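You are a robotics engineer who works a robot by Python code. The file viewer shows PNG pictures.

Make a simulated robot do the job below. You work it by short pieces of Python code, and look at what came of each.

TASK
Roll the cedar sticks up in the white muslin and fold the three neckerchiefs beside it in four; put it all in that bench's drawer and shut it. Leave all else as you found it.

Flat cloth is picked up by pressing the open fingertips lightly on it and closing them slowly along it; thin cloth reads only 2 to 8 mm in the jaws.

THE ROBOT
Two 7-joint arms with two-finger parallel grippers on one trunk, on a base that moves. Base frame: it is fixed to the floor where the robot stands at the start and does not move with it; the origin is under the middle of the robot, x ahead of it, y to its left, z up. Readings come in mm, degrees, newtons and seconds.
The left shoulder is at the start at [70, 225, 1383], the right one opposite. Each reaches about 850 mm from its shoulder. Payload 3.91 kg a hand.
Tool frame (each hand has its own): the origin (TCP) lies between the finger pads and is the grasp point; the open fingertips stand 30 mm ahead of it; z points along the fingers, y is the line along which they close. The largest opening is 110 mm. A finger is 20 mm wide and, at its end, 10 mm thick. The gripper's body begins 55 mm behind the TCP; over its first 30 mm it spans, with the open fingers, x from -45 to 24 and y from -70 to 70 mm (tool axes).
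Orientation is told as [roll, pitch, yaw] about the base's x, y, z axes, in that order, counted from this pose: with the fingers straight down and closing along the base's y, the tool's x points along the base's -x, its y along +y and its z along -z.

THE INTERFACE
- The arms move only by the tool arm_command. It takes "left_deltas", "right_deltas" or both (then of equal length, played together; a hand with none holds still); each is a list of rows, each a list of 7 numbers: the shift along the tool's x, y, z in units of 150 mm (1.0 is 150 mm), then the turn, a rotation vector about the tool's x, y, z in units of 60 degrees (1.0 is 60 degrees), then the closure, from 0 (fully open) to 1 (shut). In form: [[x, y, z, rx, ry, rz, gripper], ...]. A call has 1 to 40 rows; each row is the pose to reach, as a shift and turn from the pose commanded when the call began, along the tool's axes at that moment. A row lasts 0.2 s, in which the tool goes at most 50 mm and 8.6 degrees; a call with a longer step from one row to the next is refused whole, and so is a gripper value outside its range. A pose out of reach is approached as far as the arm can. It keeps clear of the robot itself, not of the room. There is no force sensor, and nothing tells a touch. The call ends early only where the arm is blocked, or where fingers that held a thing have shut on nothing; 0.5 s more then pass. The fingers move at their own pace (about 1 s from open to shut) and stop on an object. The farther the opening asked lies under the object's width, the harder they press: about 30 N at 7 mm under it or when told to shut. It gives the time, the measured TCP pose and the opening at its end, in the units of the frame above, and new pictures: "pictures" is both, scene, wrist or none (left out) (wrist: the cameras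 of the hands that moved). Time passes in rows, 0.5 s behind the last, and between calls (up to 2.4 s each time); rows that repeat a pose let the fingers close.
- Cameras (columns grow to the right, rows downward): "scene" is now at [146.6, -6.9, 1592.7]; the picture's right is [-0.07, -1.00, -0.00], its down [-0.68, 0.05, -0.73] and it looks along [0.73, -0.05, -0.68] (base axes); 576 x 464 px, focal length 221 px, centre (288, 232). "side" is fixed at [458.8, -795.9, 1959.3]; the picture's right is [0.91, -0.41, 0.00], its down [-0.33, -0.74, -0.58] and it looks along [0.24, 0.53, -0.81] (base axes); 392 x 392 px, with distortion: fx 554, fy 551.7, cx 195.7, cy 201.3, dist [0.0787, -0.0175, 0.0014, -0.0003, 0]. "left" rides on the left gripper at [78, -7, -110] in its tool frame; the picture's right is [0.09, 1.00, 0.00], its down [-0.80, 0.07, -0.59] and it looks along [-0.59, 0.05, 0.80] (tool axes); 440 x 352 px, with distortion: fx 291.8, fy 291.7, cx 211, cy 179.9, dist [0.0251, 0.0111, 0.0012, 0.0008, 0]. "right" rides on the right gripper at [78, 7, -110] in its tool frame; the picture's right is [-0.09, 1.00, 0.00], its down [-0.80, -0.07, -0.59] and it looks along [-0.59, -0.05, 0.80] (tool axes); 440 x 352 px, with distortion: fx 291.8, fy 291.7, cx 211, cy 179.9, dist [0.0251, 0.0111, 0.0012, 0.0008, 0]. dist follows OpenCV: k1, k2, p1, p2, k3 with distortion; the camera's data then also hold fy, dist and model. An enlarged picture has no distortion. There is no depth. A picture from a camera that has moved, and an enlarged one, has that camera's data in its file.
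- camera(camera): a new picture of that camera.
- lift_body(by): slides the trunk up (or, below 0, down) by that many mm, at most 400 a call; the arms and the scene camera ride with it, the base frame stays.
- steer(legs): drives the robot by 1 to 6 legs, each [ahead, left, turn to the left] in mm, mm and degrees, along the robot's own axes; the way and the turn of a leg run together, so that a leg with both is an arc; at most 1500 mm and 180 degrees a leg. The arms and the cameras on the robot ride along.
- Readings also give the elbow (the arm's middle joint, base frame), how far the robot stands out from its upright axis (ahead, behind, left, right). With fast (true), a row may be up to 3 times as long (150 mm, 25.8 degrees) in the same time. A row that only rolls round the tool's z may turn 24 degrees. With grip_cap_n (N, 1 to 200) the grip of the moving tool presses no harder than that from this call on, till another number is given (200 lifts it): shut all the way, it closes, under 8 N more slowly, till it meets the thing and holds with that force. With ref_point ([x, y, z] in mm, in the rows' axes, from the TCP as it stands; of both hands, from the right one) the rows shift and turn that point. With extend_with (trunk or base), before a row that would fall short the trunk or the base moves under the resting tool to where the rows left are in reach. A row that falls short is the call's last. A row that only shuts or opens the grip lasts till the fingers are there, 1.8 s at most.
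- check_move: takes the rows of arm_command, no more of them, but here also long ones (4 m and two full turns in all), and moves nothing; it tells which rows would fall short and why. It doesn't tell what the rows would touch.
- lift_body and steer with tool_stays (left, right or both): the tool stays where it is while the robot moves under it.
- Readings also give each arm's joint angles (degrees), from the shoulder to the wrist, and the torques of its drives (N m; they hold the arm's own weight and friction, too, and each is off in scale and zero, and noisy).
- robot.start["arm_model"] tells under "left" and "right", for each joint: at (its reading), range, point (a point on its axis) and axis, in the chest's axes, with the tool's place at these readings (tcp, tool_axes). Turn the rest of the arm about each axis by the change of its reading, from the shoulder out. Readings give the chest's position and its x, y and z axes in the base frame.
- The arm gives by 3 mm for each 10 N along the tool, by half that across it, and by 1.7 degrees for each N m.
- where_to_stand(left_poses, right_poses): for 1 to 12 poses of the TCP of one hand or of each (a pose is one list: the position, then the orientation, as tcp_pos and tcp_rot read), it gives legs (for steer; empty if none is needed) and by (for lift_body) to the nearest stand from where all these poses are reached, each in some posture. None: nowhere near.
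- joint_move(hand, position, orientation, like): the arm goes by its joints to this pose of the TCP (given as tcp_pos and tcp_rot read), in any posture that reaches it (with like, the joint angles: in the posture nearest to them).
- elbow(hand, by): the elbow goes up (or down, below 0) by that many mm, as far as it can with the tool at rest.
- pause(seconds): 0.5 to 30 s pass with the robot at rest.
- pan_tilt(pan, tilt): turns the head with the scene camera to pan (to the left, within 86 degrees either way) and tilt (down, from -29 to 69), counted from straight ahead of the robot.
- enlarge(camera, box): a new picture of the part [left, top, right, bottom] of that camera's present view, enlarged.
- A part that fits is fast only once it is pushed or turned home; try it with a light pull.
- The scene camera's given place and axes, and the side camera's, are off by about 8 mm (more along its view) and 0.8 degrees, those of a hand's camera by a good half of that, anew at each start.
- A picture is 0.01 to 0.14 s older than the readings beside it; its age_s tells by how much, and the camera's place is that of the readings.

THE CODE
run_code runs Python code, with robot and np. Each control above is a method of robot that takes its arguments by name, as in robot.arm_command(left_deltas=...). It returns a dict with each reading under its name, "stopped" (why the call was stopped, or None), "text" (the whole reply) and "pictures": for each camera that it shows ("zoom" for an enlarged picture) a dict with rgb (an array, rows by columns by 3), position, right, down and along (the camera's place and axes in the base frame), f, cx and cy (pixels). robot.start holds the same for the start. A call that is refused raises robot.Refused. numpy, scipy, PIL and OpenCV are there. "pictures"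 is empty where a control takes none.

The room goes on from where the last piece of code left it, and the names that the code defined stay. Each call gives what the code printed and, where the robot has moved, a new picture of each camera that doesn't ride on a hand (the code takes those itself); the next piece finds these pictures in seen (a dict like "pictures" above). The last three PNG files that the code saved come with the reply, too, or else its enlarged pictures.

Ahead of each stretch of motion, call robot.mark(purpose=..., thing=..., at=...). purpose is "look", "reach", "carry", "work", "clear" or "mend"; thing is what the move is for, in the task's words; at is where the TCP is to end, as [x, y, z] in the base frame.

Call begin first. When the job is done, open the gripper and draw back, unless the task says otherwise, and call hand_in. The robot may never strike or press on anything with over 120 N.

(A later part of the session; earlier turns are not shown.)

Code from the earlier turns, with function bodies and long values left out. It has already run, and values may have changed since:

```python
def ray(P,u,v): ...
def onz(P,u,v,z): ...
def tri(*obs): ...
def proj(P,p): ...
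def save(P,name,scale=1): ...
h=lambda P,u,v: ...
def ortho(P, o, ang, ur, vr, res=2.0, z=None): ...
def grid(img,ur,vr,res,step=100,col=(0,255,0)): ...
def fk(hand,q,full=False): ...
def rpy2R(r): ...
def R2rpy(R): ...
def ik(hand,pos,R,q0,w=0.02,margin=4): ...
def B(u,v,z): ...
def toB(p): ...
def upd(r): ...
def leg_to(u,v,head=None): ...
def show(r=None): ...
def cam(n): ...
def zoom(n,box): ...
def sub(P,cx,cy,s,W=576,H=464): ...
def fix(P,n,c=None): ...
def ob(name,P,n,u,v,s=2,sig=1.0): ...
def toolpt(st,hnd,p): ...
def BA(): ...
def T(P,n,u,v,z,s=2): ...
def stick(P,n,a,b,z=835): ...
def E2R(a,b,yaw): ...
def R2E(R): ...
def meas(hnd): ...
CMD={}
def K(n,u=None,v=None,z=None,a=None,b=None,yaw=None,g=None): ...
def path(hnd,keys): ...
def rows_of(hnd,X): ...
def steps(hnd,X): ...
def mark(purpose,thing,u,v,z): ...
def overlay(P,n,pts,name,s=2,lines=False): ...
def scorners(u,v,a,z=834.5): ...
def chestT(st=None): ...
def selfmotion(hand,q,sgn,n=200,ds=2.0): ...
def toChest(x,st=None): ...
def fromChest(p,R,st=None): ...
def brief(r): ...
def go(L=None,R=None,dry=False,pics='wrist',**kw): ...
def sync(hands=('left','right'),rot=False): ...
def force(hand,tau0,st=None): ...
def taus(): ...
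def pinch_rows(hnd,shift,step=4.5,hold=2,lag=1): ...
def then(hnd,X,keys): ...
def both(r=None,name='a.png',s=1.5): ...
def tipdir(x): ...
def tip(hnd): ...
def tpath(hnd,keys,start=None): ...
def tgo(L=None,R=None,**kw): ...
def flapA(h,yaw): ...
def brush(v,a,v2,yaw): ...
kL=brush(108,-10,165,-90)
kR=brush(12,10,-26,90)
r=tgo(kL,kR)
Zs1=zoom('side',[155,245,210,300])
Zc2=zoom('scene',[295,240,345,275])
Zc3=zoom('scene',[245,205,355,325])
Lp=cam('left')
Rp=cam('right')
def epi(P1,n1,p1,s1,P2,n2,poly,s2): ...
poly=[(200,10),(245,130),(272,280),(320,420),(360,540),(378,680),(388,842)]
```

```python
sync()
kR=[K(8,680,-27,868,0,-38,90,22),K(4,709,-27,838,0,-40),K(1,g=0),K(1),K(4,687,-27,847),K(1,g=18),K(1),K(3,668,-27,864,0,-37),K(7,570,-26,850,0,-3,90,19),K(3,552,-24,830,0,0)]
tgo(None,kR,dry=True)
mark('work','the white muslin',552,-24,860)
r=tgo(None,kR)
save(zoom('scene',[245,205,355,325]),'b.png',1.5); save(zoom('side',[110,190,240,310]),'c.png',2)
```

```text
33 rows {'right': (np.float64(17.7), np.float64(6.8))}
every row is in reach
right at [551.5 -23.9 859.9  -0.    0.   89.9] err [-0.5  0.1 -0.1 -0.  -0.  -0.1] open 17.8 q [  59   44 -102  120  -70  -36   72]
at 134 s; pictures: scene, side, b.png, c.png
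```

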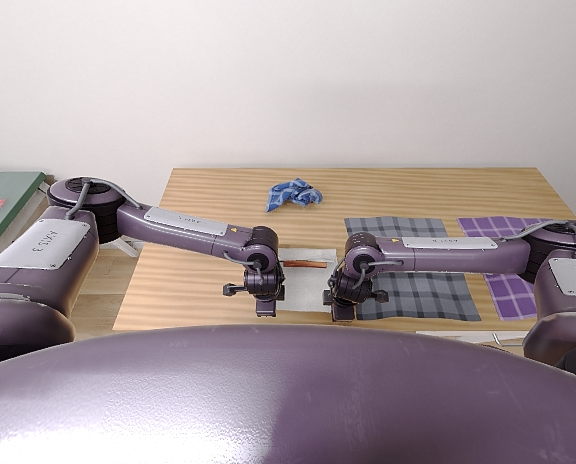

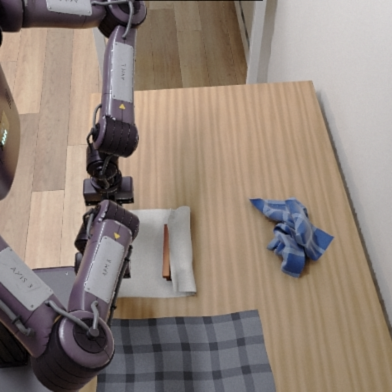

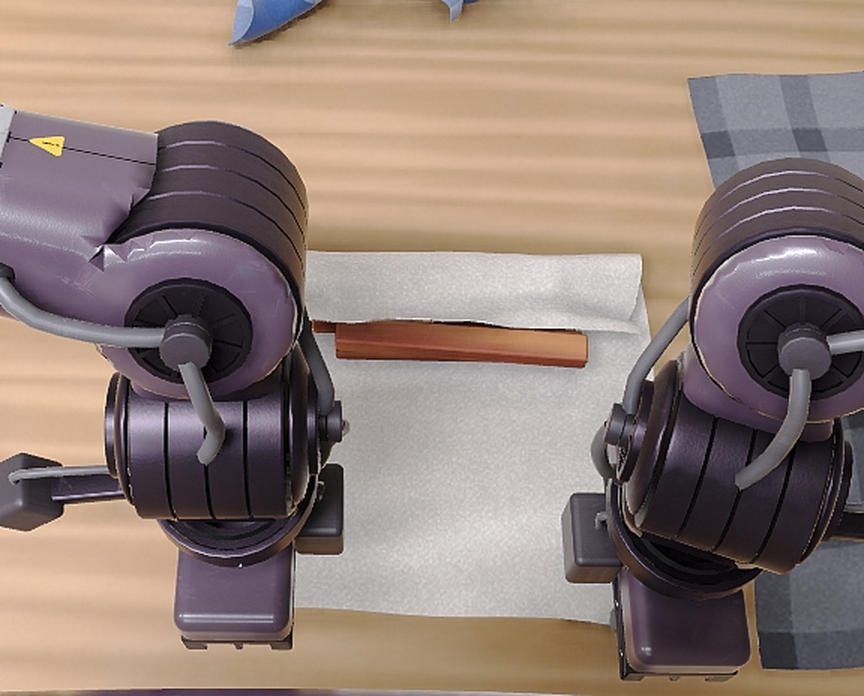

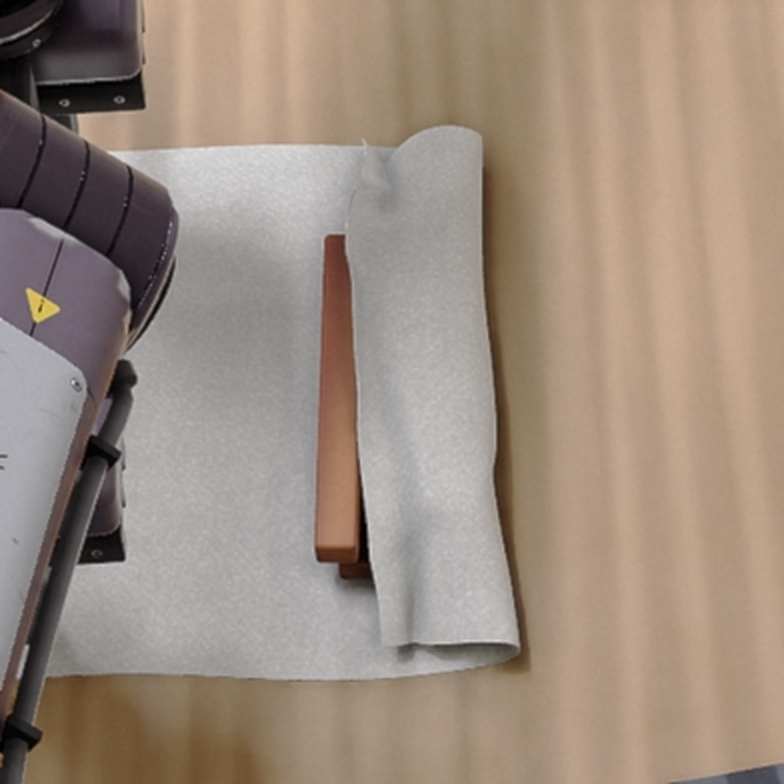

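```python
sync()
def tailB(h,yaw,uc,Rr,piv,end):
    X=path(h,[K(3,uc,z=849.7,a=0,b=0,yaw=yaw)])
    c=CMD[h]; CMD[h]=X[-1].copy(); Y=pinch_rows(h,(8,0),step=5,lag=0); CMD[h]=c
    X=np.vstack([X,Y]); ks=[]
    for n,ang in [(3,160),(2,135)]:
        a=np.radians(ang); ks.append(K(n,682+(Rr-1)*np.cos(a),z=821+(Rr-1)*np.sin(a),b=-6))
    r2=Rr-28
    for n,ang,b in [(3,105,0),(2,75,6),(2,45,12),(3,12,14)]:
        a=np.radians(ang); ks.append(K(n,piv+r2*np.cos(a),z=849.5+r2*np.sin(a),b=b))
    ks+=[K(2,end+9,z=845,b=10),K(3,end,z=826,b=3),K(2,end+7,z=824,b=0,g=16),K(4,end+40,z=823.2),K(3,end+52,z=850)]
    return np.vstack([X,tpath(h,ks,X[-1])])
XL=tailB('left',-90,559.5,113,679,751); XR=tailB('right',90,551.5,121,676,756)
go(XL,XR,dry=True); print(np.c_[XL[:,[0,2,4,6]],XR[:,[0,2]]])
```

```text
38 rows {'left': (np.float64(25.2), np.float64(3.5)), 'right': (np.float64(27.0), np.float64(3.5))}
every row is in reach
[[560.5 861.7   0.1  20.  551.5 857.3]
 [559.8 853.9   0.   20.  551.5 852.3]
 [559.5 849.7   0.   20.  551.5 849.7]
 [561.5 849.7   0.   15.  553.5 849.7]
 [563.5 849.7   0.   10.  555.5 849.7]
 [565.5 849.7   0.    5.  557.5 849.7]
 [567.5 849.7   0.    0.  559.5 849.7]
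 [567.5 849.7   0.    0.  559.5 849.7]
 [567.5 849.7   0.    0.  559.5 849.7]
 [567.9 856.3  -1.6   0.  560.  856.8]
 [569.7 871.7  -4.4   0.  561.9 873.2]
 [573.6 889.1  -6.    0.  566.1 891.9]
 [584.2 910.1  -6.    0.  577.5 914.4]
 [599.7 930.   -6.    0.  594.  935.7]
 [616.5 944.5  -5.    0.  611.1 951.1]
 [636.  956.6  -2.6   0.  630.5 964. ]
 [657.  961.6   0.    0.  651.9 969.3]
 [680.4 961.6   2.9   0.  677.2 969.3]
 [704.1 961.4   6.    0.  703.2 969.2]
 [727.3 953.3   9.5   0.  728.4 960.2]
 [745.3 938.9  12.    0.  748.  944.6]
 [756.8 925.1  13.    0.  760.5 929.5]
 [765.8 910.1  13.7   0.  770.3 913. ]
 [769.4 896.3  14.    0.  774.2 897.9]
 [768.  884.3  12.5   0.  772.9 885. ]
 [765.2 874.5  10.    0.  770.2 874.5]
 [761.  866.5   7.6   0.  766.  866.4]
 [755.7 859.7   5.1   0.  760.7 859.7]
 [752.6 856.    3.    0.  757.6 856. ]
 [753.9 854.7   1.    8.  758.9 854.7]
 [758.  854.    0.   16.  763.  854. ]
 [764.8 853.7   0.   16.  769.8 853.7]
 [774.2 853.4   0.   16.  779.2 853.4]
 [783.7 853.3   0.   16.  788.7 853.3]
 [791.  853.2   0.   16.  796.  853.2]
 [796.5 860.1   0.   16.  801.5 860.1]
 [801.1 873.1   0.   16.  806.1 873.1]
 [803.  880.    0.   16.  808.  880. ]]
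at 134 s; pictures: scene, side
```

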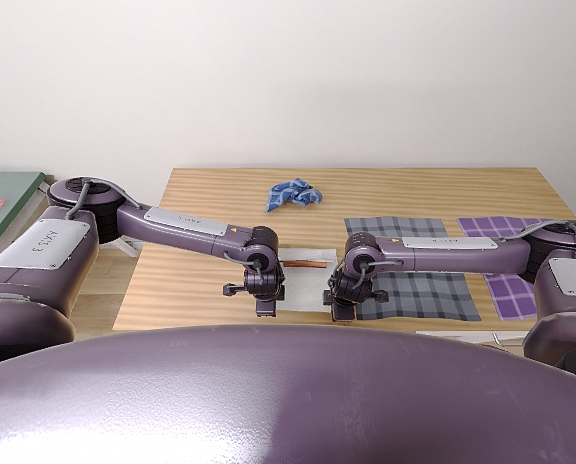

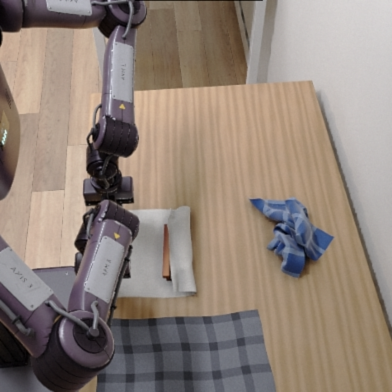

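```python
mark('work','the white muslin',752,165,856)
r=go(XL[:10],XR[:10],pics=None)
if min(r['left_opening'],r['right_opening'])>1.2:
    def fin(h,X,end): return np.vstack([X[10:29],tpath(h,[K(1,g=14),K(2,end+9,z=823.6,b=0),K(4,end+40,z=823.2),K(3,end+55,z=855,g=30)],X[28])])
    r=go(fin('left',XL,751),fin('right',XR,756)); both(r,'a.png')
save(zoom('scene',[245,205,355,325]),'b.png',1.5); save(zoom('side',[110,190,240,310]),'c.png',2)
```

```text
left at [568.1 164.6 856.3  -0.2  -1.6 -90.1] err [ 0.2  0.3 -0.  -0.2 -0.  -0.1] open 1.7 q [  69   22 -111  111  -69  -30   87]
right at [560.4 -23.3 856.5   0.1  -1.4  90. ] err [ 0.4  0.6 -0.3  0.1  0.2  0. ] open 2.0 q [  59   44 -102  119  -69  -37   71]
left at [806.2 164.4 885.4  -0.1  -0.1 -90. ] err [ 0.2  0.1  0.4 -0.1 -0.1 -0. ] open 29.7 q [  85    8 -119   68  -60    6   62]
right at [812.3 -23.8 884.3   0.2   0.1  90.2] err [ 1.3  0.1 -0.7  0.2  0.1  0.2] open 30.4 q [  86   22 -119   74  -60    4   55]
at 144 s; pictures: scene, side, a.png, b.png, c.png
```

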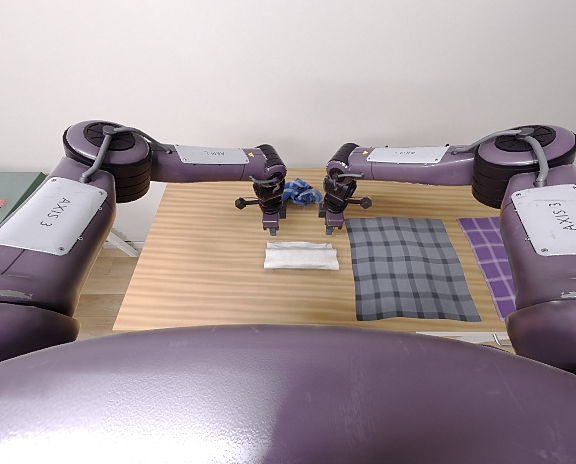

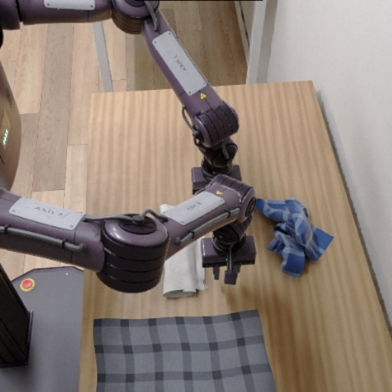

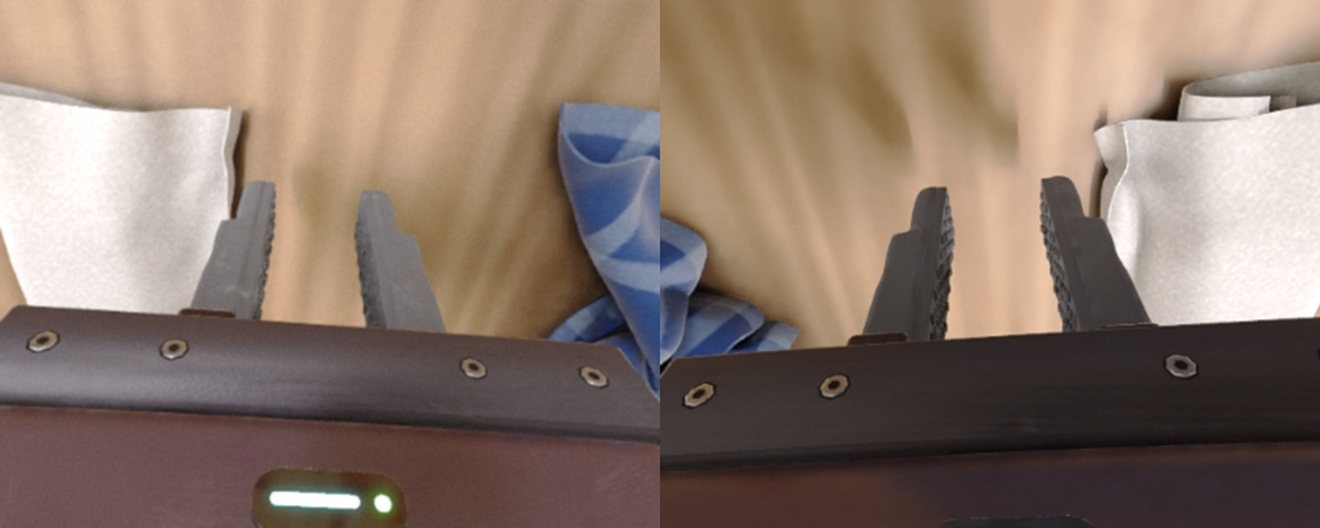

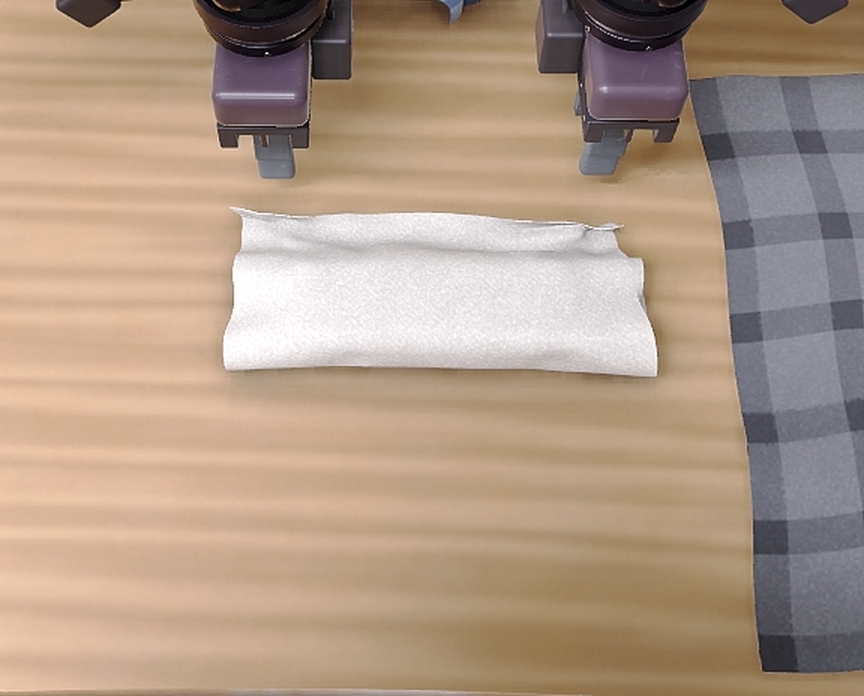

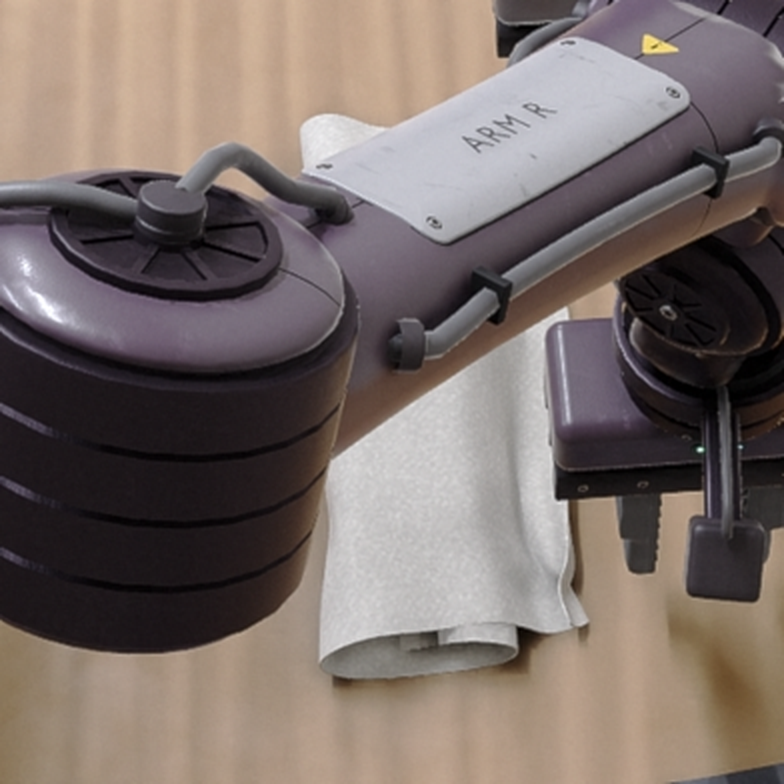

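```python
Zs1=zoom('side',[155,258,215,303]); save(Zs1,'a.png',2.5)
Zc2=zoom('scene',[258,232,346,280]); save(Zc2,'b.png',2)
save(np.hstack([zoom('left',[0,30,190,210])['rgb'],zoom('right',[260,20,440,210])['rgb']]),'c.png',1.5)
```

```text
at 144 s; pictures: a.png, b.png, c.png
```

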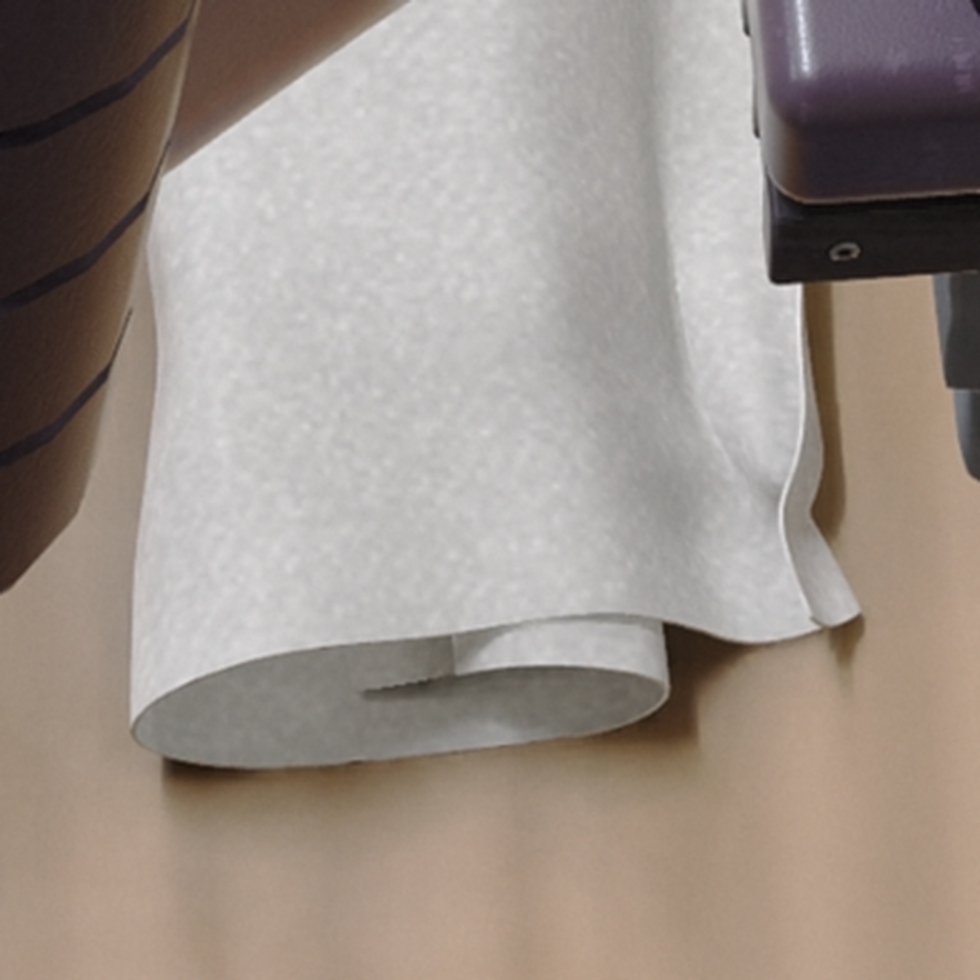

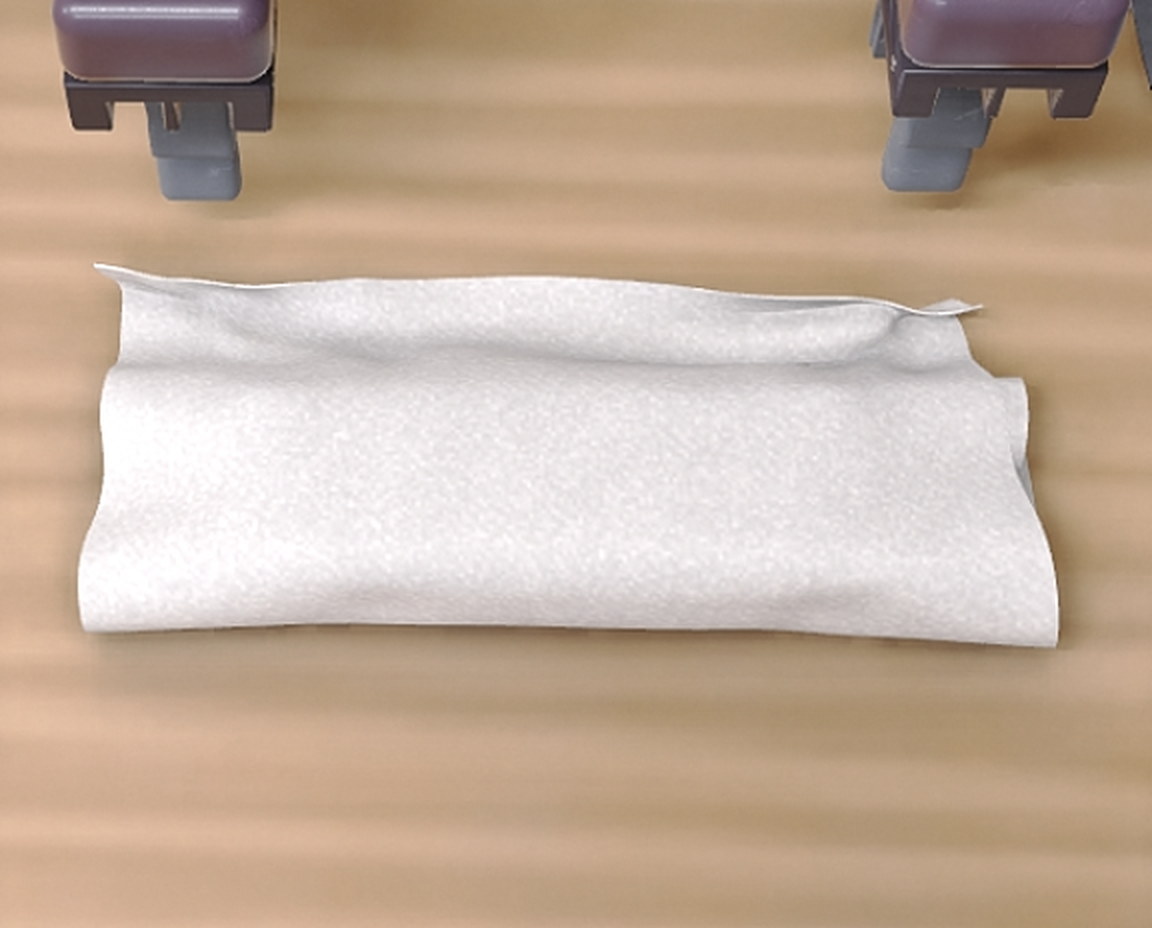

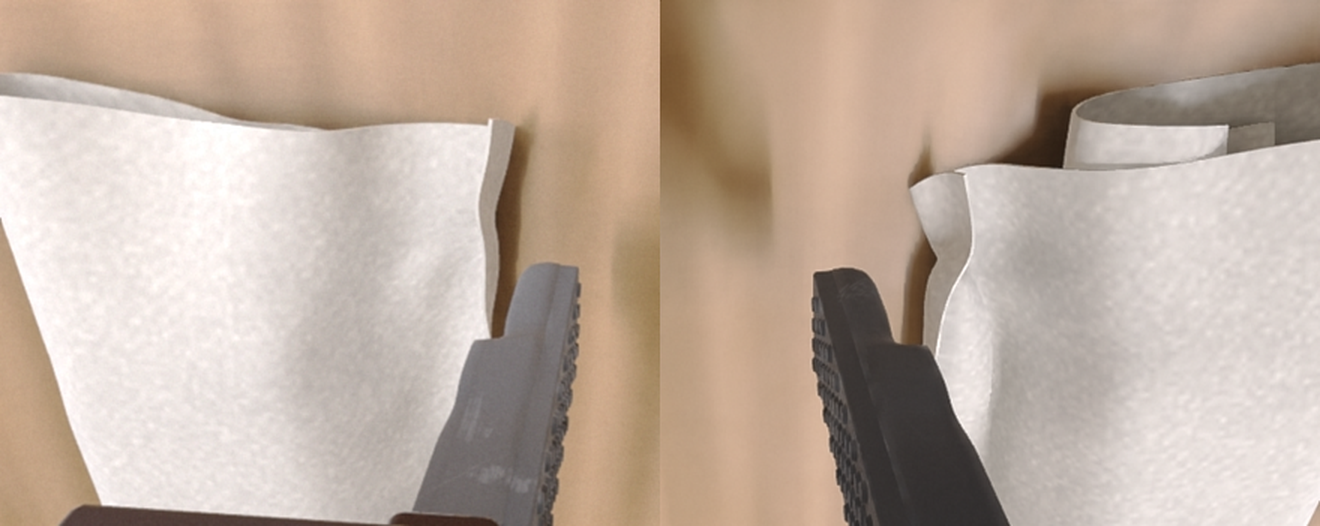

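```python
for nm,p,z in [('near',(560,627),830),('far shoulder',(560,375),845),('valley',(560,358),824),('hem',(560,277),832),('nearR',(1057,647),832),('nearL',(85,630),832)]: print(nm,T(Zc2,'scene',*p,z))
print(toB(tri((fix(Zc2,'scene'),982/2,308/2),(fix(Zs1,'side'),812/2.5,618/2.5))[0]))
sync()
kL=[K(7,725,85,897,g=92),K(3,707,67,885),K(5,z=854)]
kR=[K(7,835,-120,900)]
go(kL,kR,dry=True)
mark('reach','the white muslin',707,67,854)
r=go(kL,kR); save(r['pictures']['left'],'a.png',2)
```

```text
near [674.7  72.7 830. ]
far shoulder [737.3  72.4 845. ]
valley [752.8  71.1 824. ]
hem [772.9  71.2 832. ]
nearR [670.1 -50.4 832. ]
nearL [671.6 191.1 832. ]
[765.2 -40.4 831.7]
15 rows {'left': (np.float64(21.9), np.float64(0.0)), 'right': (np.float64(21.3), np.float64(0.0))}
every row is in reach
left at [707.5  67.6 854.    0.1  -0.1 -89.9] err [ 0.5  0.6  0.   0.1 -0.1  0.1] open 91.7 q [  79   -2 -117   74  -62   -4   78]
right at [ 834.4 -120.   900.8    0.2    0.    90.2] err [-0.6  0.   0.8  0.1 -0.   0.1] open 30.4 q [  90   31 -123   73  -58    9   45]
at 148 s; pictures: scene, side, a.png
```

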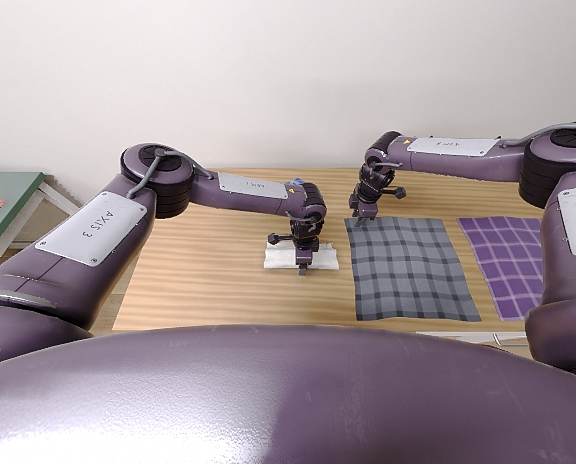

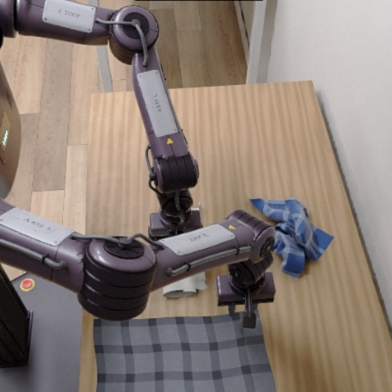

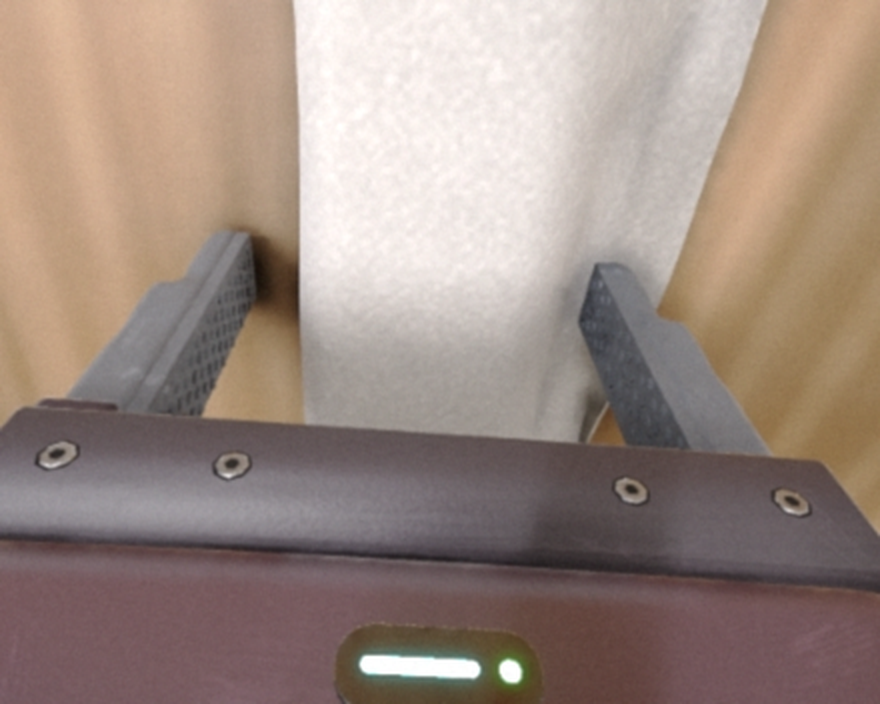

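```python
sync()
mark('work','the white muslin',706,67,890)
r=go([K(7,706,g=38),K(1,g=0)])
save(r['pictures']['left'],'a.png',1.5)
if 40<r['left_opening']<82:
    r=go([K(5,z=890)]); save(r['pictures']['left'],'a.png',1.5)
save(zoom('side',[150,255,215,305]),'b.png',2); save(zoom('scene',[255,222,350,285]),'c.png',1.5)
```

```text
left at [705.7  67.6 854.5   0.   -0.1 -89.9] err [-0.3 -0.   0.5 -0.  -0.   0.1] open 44.6 q [  79   -2 -116   75  -62   -4   78]
left at [706.8  68.  890.5   0.1  -0.1 -89.8] err [ 0.8  0.5  0.5  0.1 -0.   0.2] open 44.6 q [  83    0 -114   80  -65   -3   80]
at 153 s; pictures: scene, side, a.png, b.png, c.png
```

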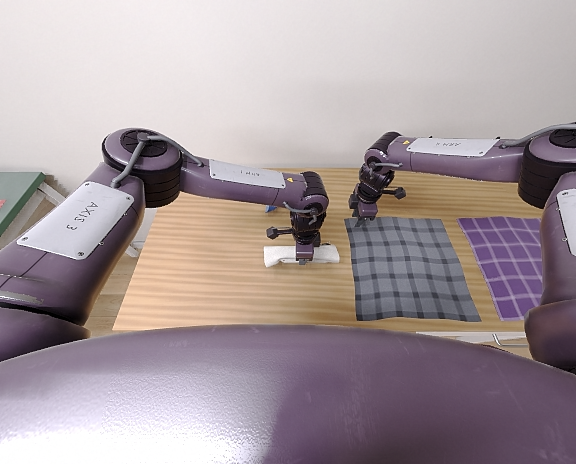

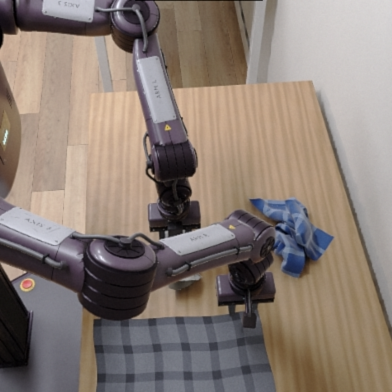

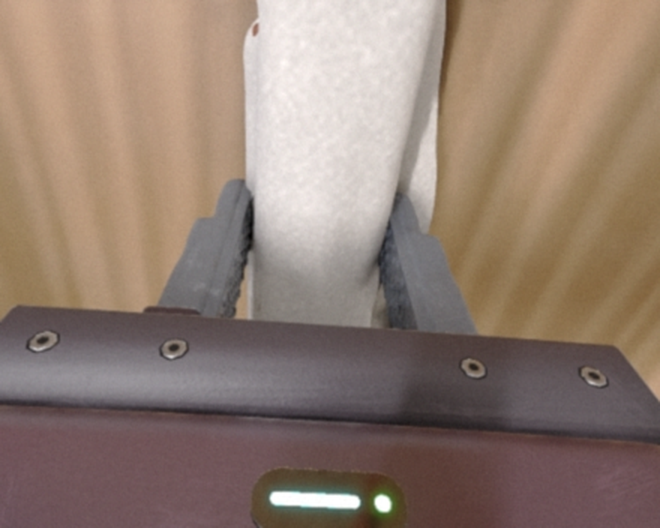

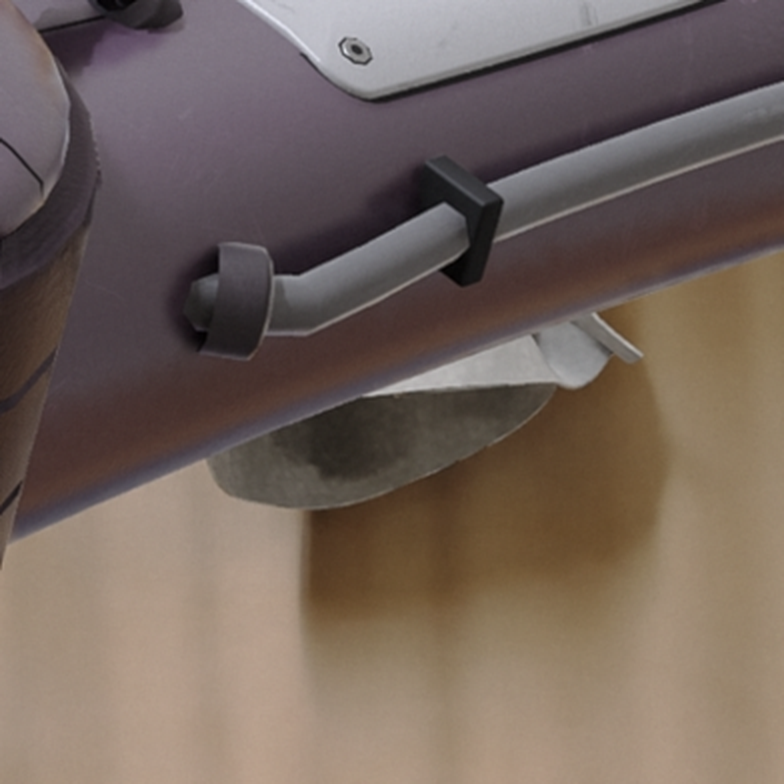

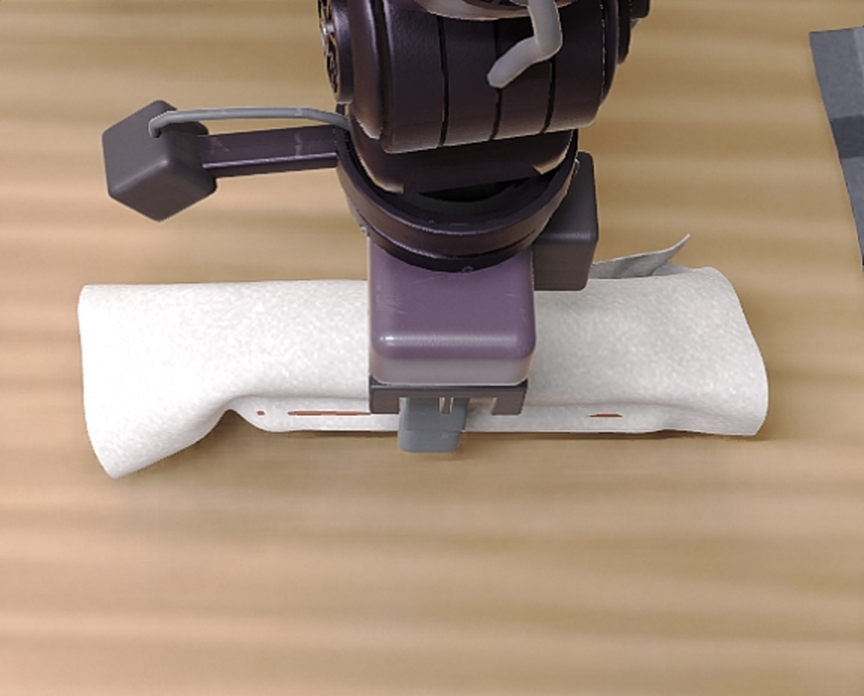

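```python
kL=[K(14,610,450,893,0,-12,-90)]
go(kL,dry=True)
mark('carry','the white muslin',610,450,893)
r=go(kL); save(r['pictures']['left'],'a.png',1.5)
p=proj(fix(seen['side'],'side'),B(610,430,870))[0]; print(p)
save(zoom('side',[p[0]-45,p[1]-45,p[0]+45,p[1]+45]),'b.png',2.5)
p=proj(fix(seen['scene'],'scene'),B(610,450,870))[0]
save(zoom('scene',[p[0]-55,p[1]-40,p[0]+55,p[1]+40]),'c.png',1.5)
```

```text
14 rows {'left': (np.float64(42.0), np.float64(1.3))}
every row is in reach
left at [610.  452.1 892.5  -0.  -12.4 -90.1] err [-0.   2.1 -0.5 -0.  -0.4 -0.1] open 44.6 q [  84   86 -124  124  -43  -27   26]
[132.2 126.8]
at 159 s; pictures: scene, side, a.png, b.png, c.png
```

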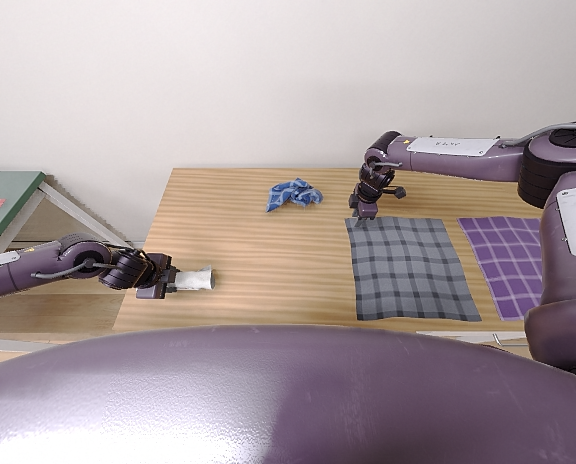

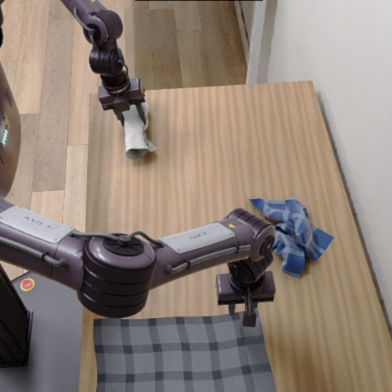

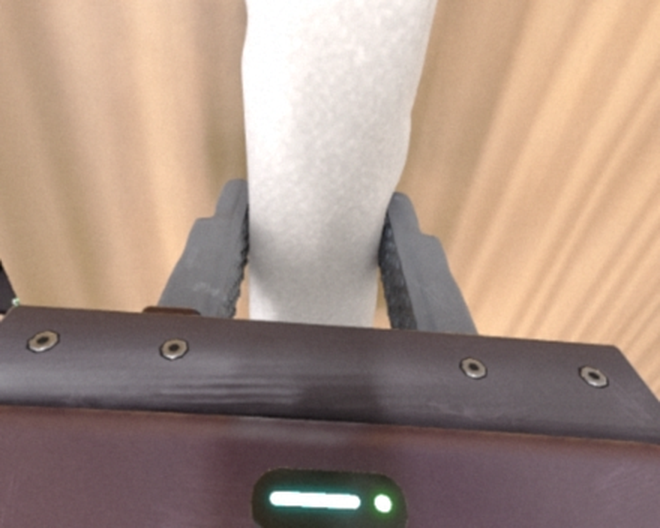

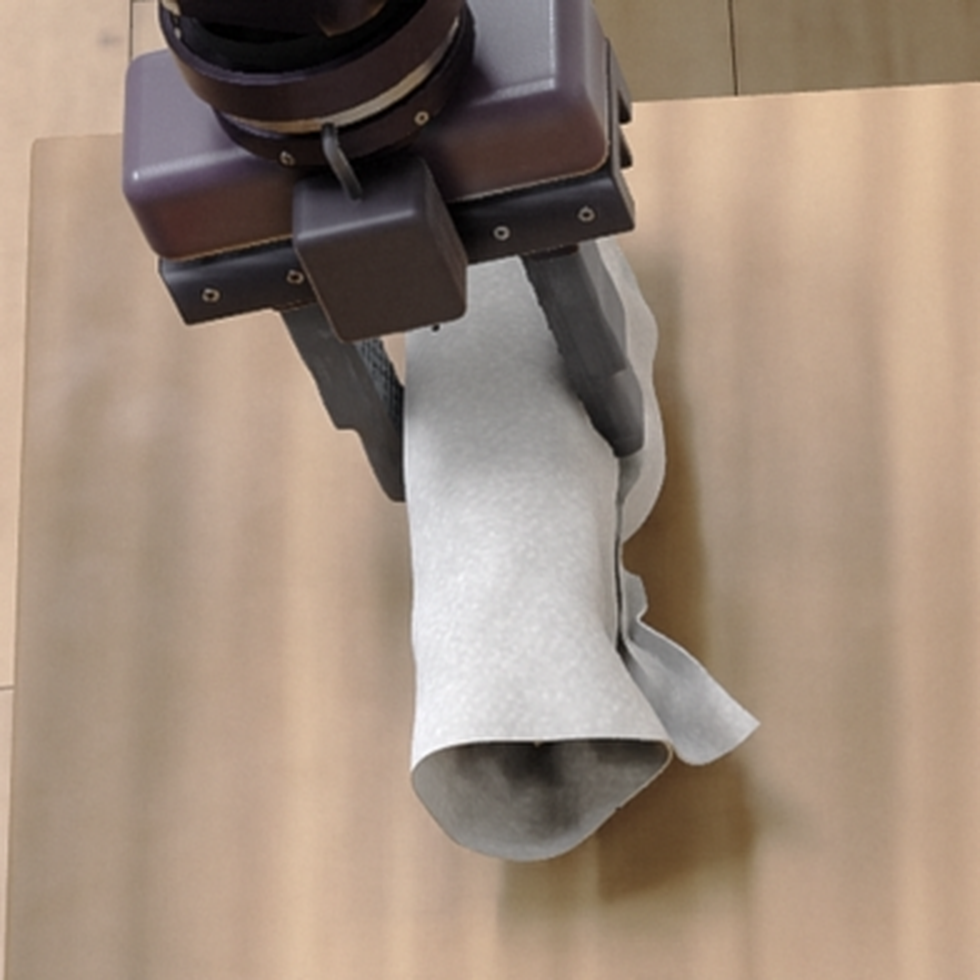

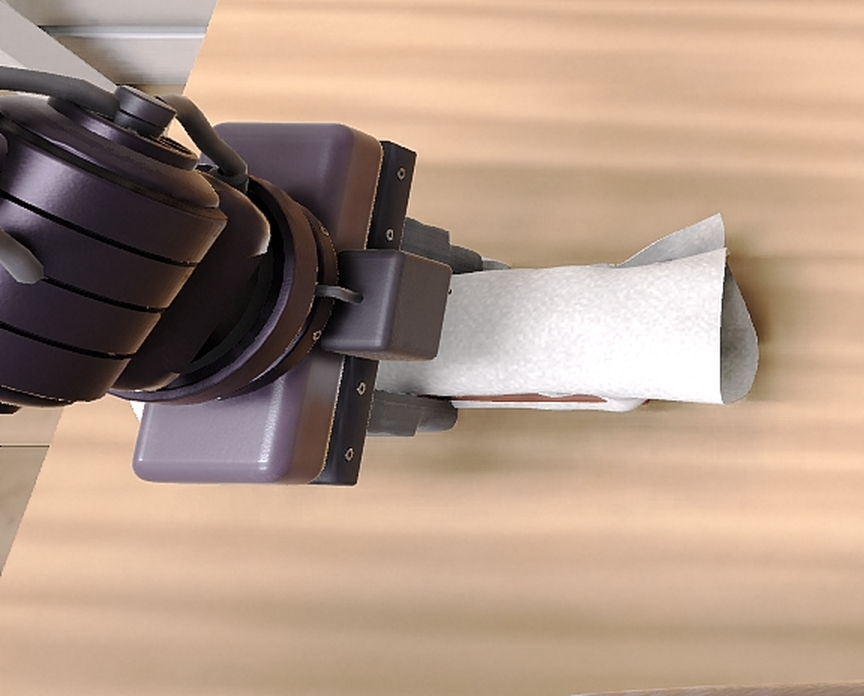

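```python
save(zoom('scene',[170,268,218,298]),'a.png',2)
save(zoom('left',[130,0,310,220]),'b.png',2)
save(zoom('side',[112,120,167,170]),'c.png',2)
```

```text
at 162 s; pictures: a.png, b.png, c.png
```

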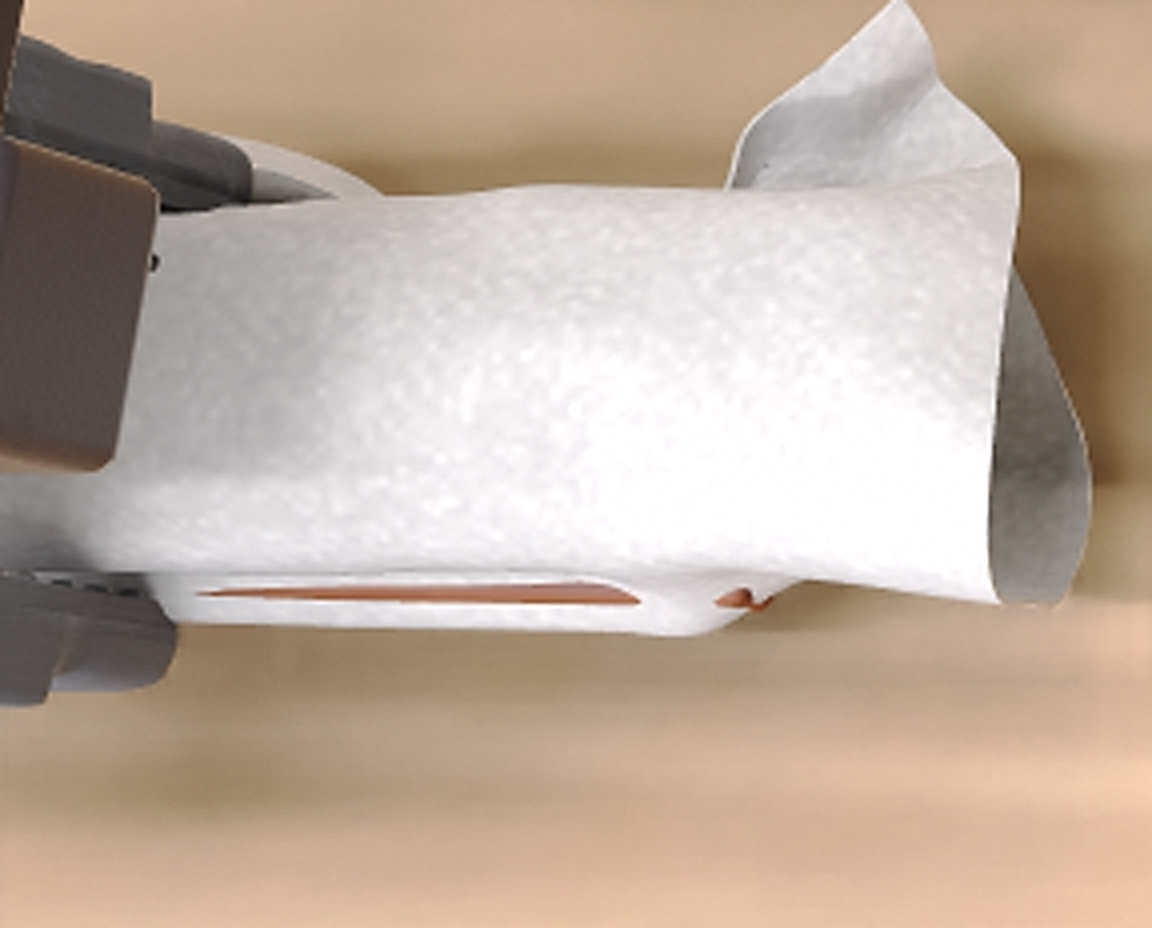

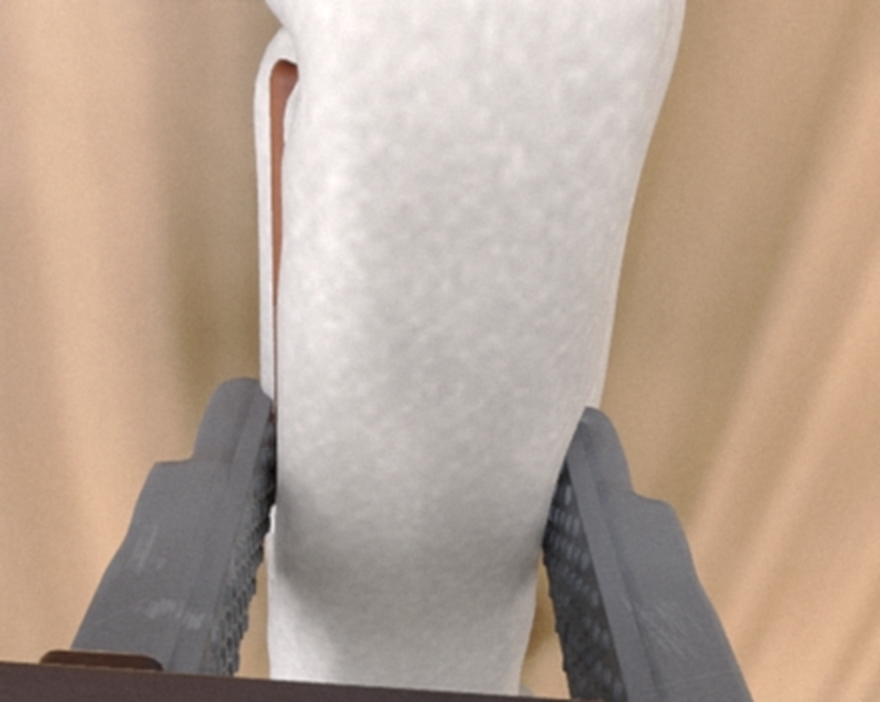

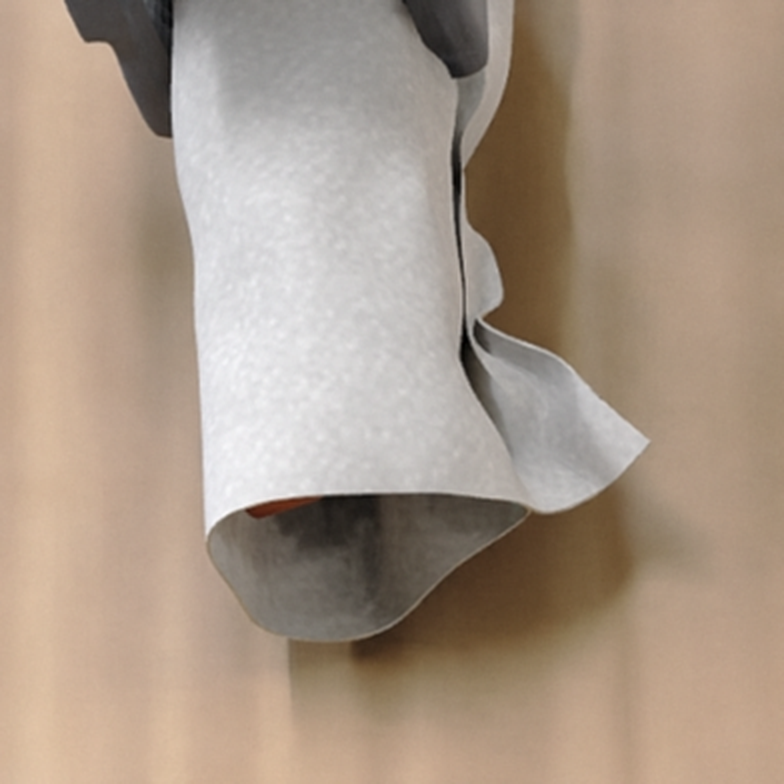

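```python
mark('carry','the white muslin',660,450,855)
r=go([K(3,618,450,872,b=-18),K(3,645,450,859,b=-7),K(2,660,450,855.3,b=0),K(1,g=72),K(3,z=900),K(5,680,520,930)])
save(r['pictures']['left'],'a.png',1.5)
p=proj(fix(seen['side'],'side'),B(660,430,840))[0]; print(p)
save(zoom('side',[p[0]-45,p[1]-45,p[0]+45,p[1]+45]),'b.png',2.5)
p=proj(fix(seen['scene'],'scene'),B(660,450,840))[0]
save(zoom('scene',[p[0]-50,p[1]-35,p[0]+50,p[1]+35]),'c.png',2); print(r['time'])
```

```text
left at [678.5 519.9 929.8  -0.3  -0.1 -90. ] err [-1.5 -0.1 -0.2 -0.3 -0.1  0. ] open 71.6 q [  91   76 -115  103  -66   -5   25]
[151.7 133.4]
167.1
at 168 s; pictures: scene, side, a.png, b.png, c.png
```

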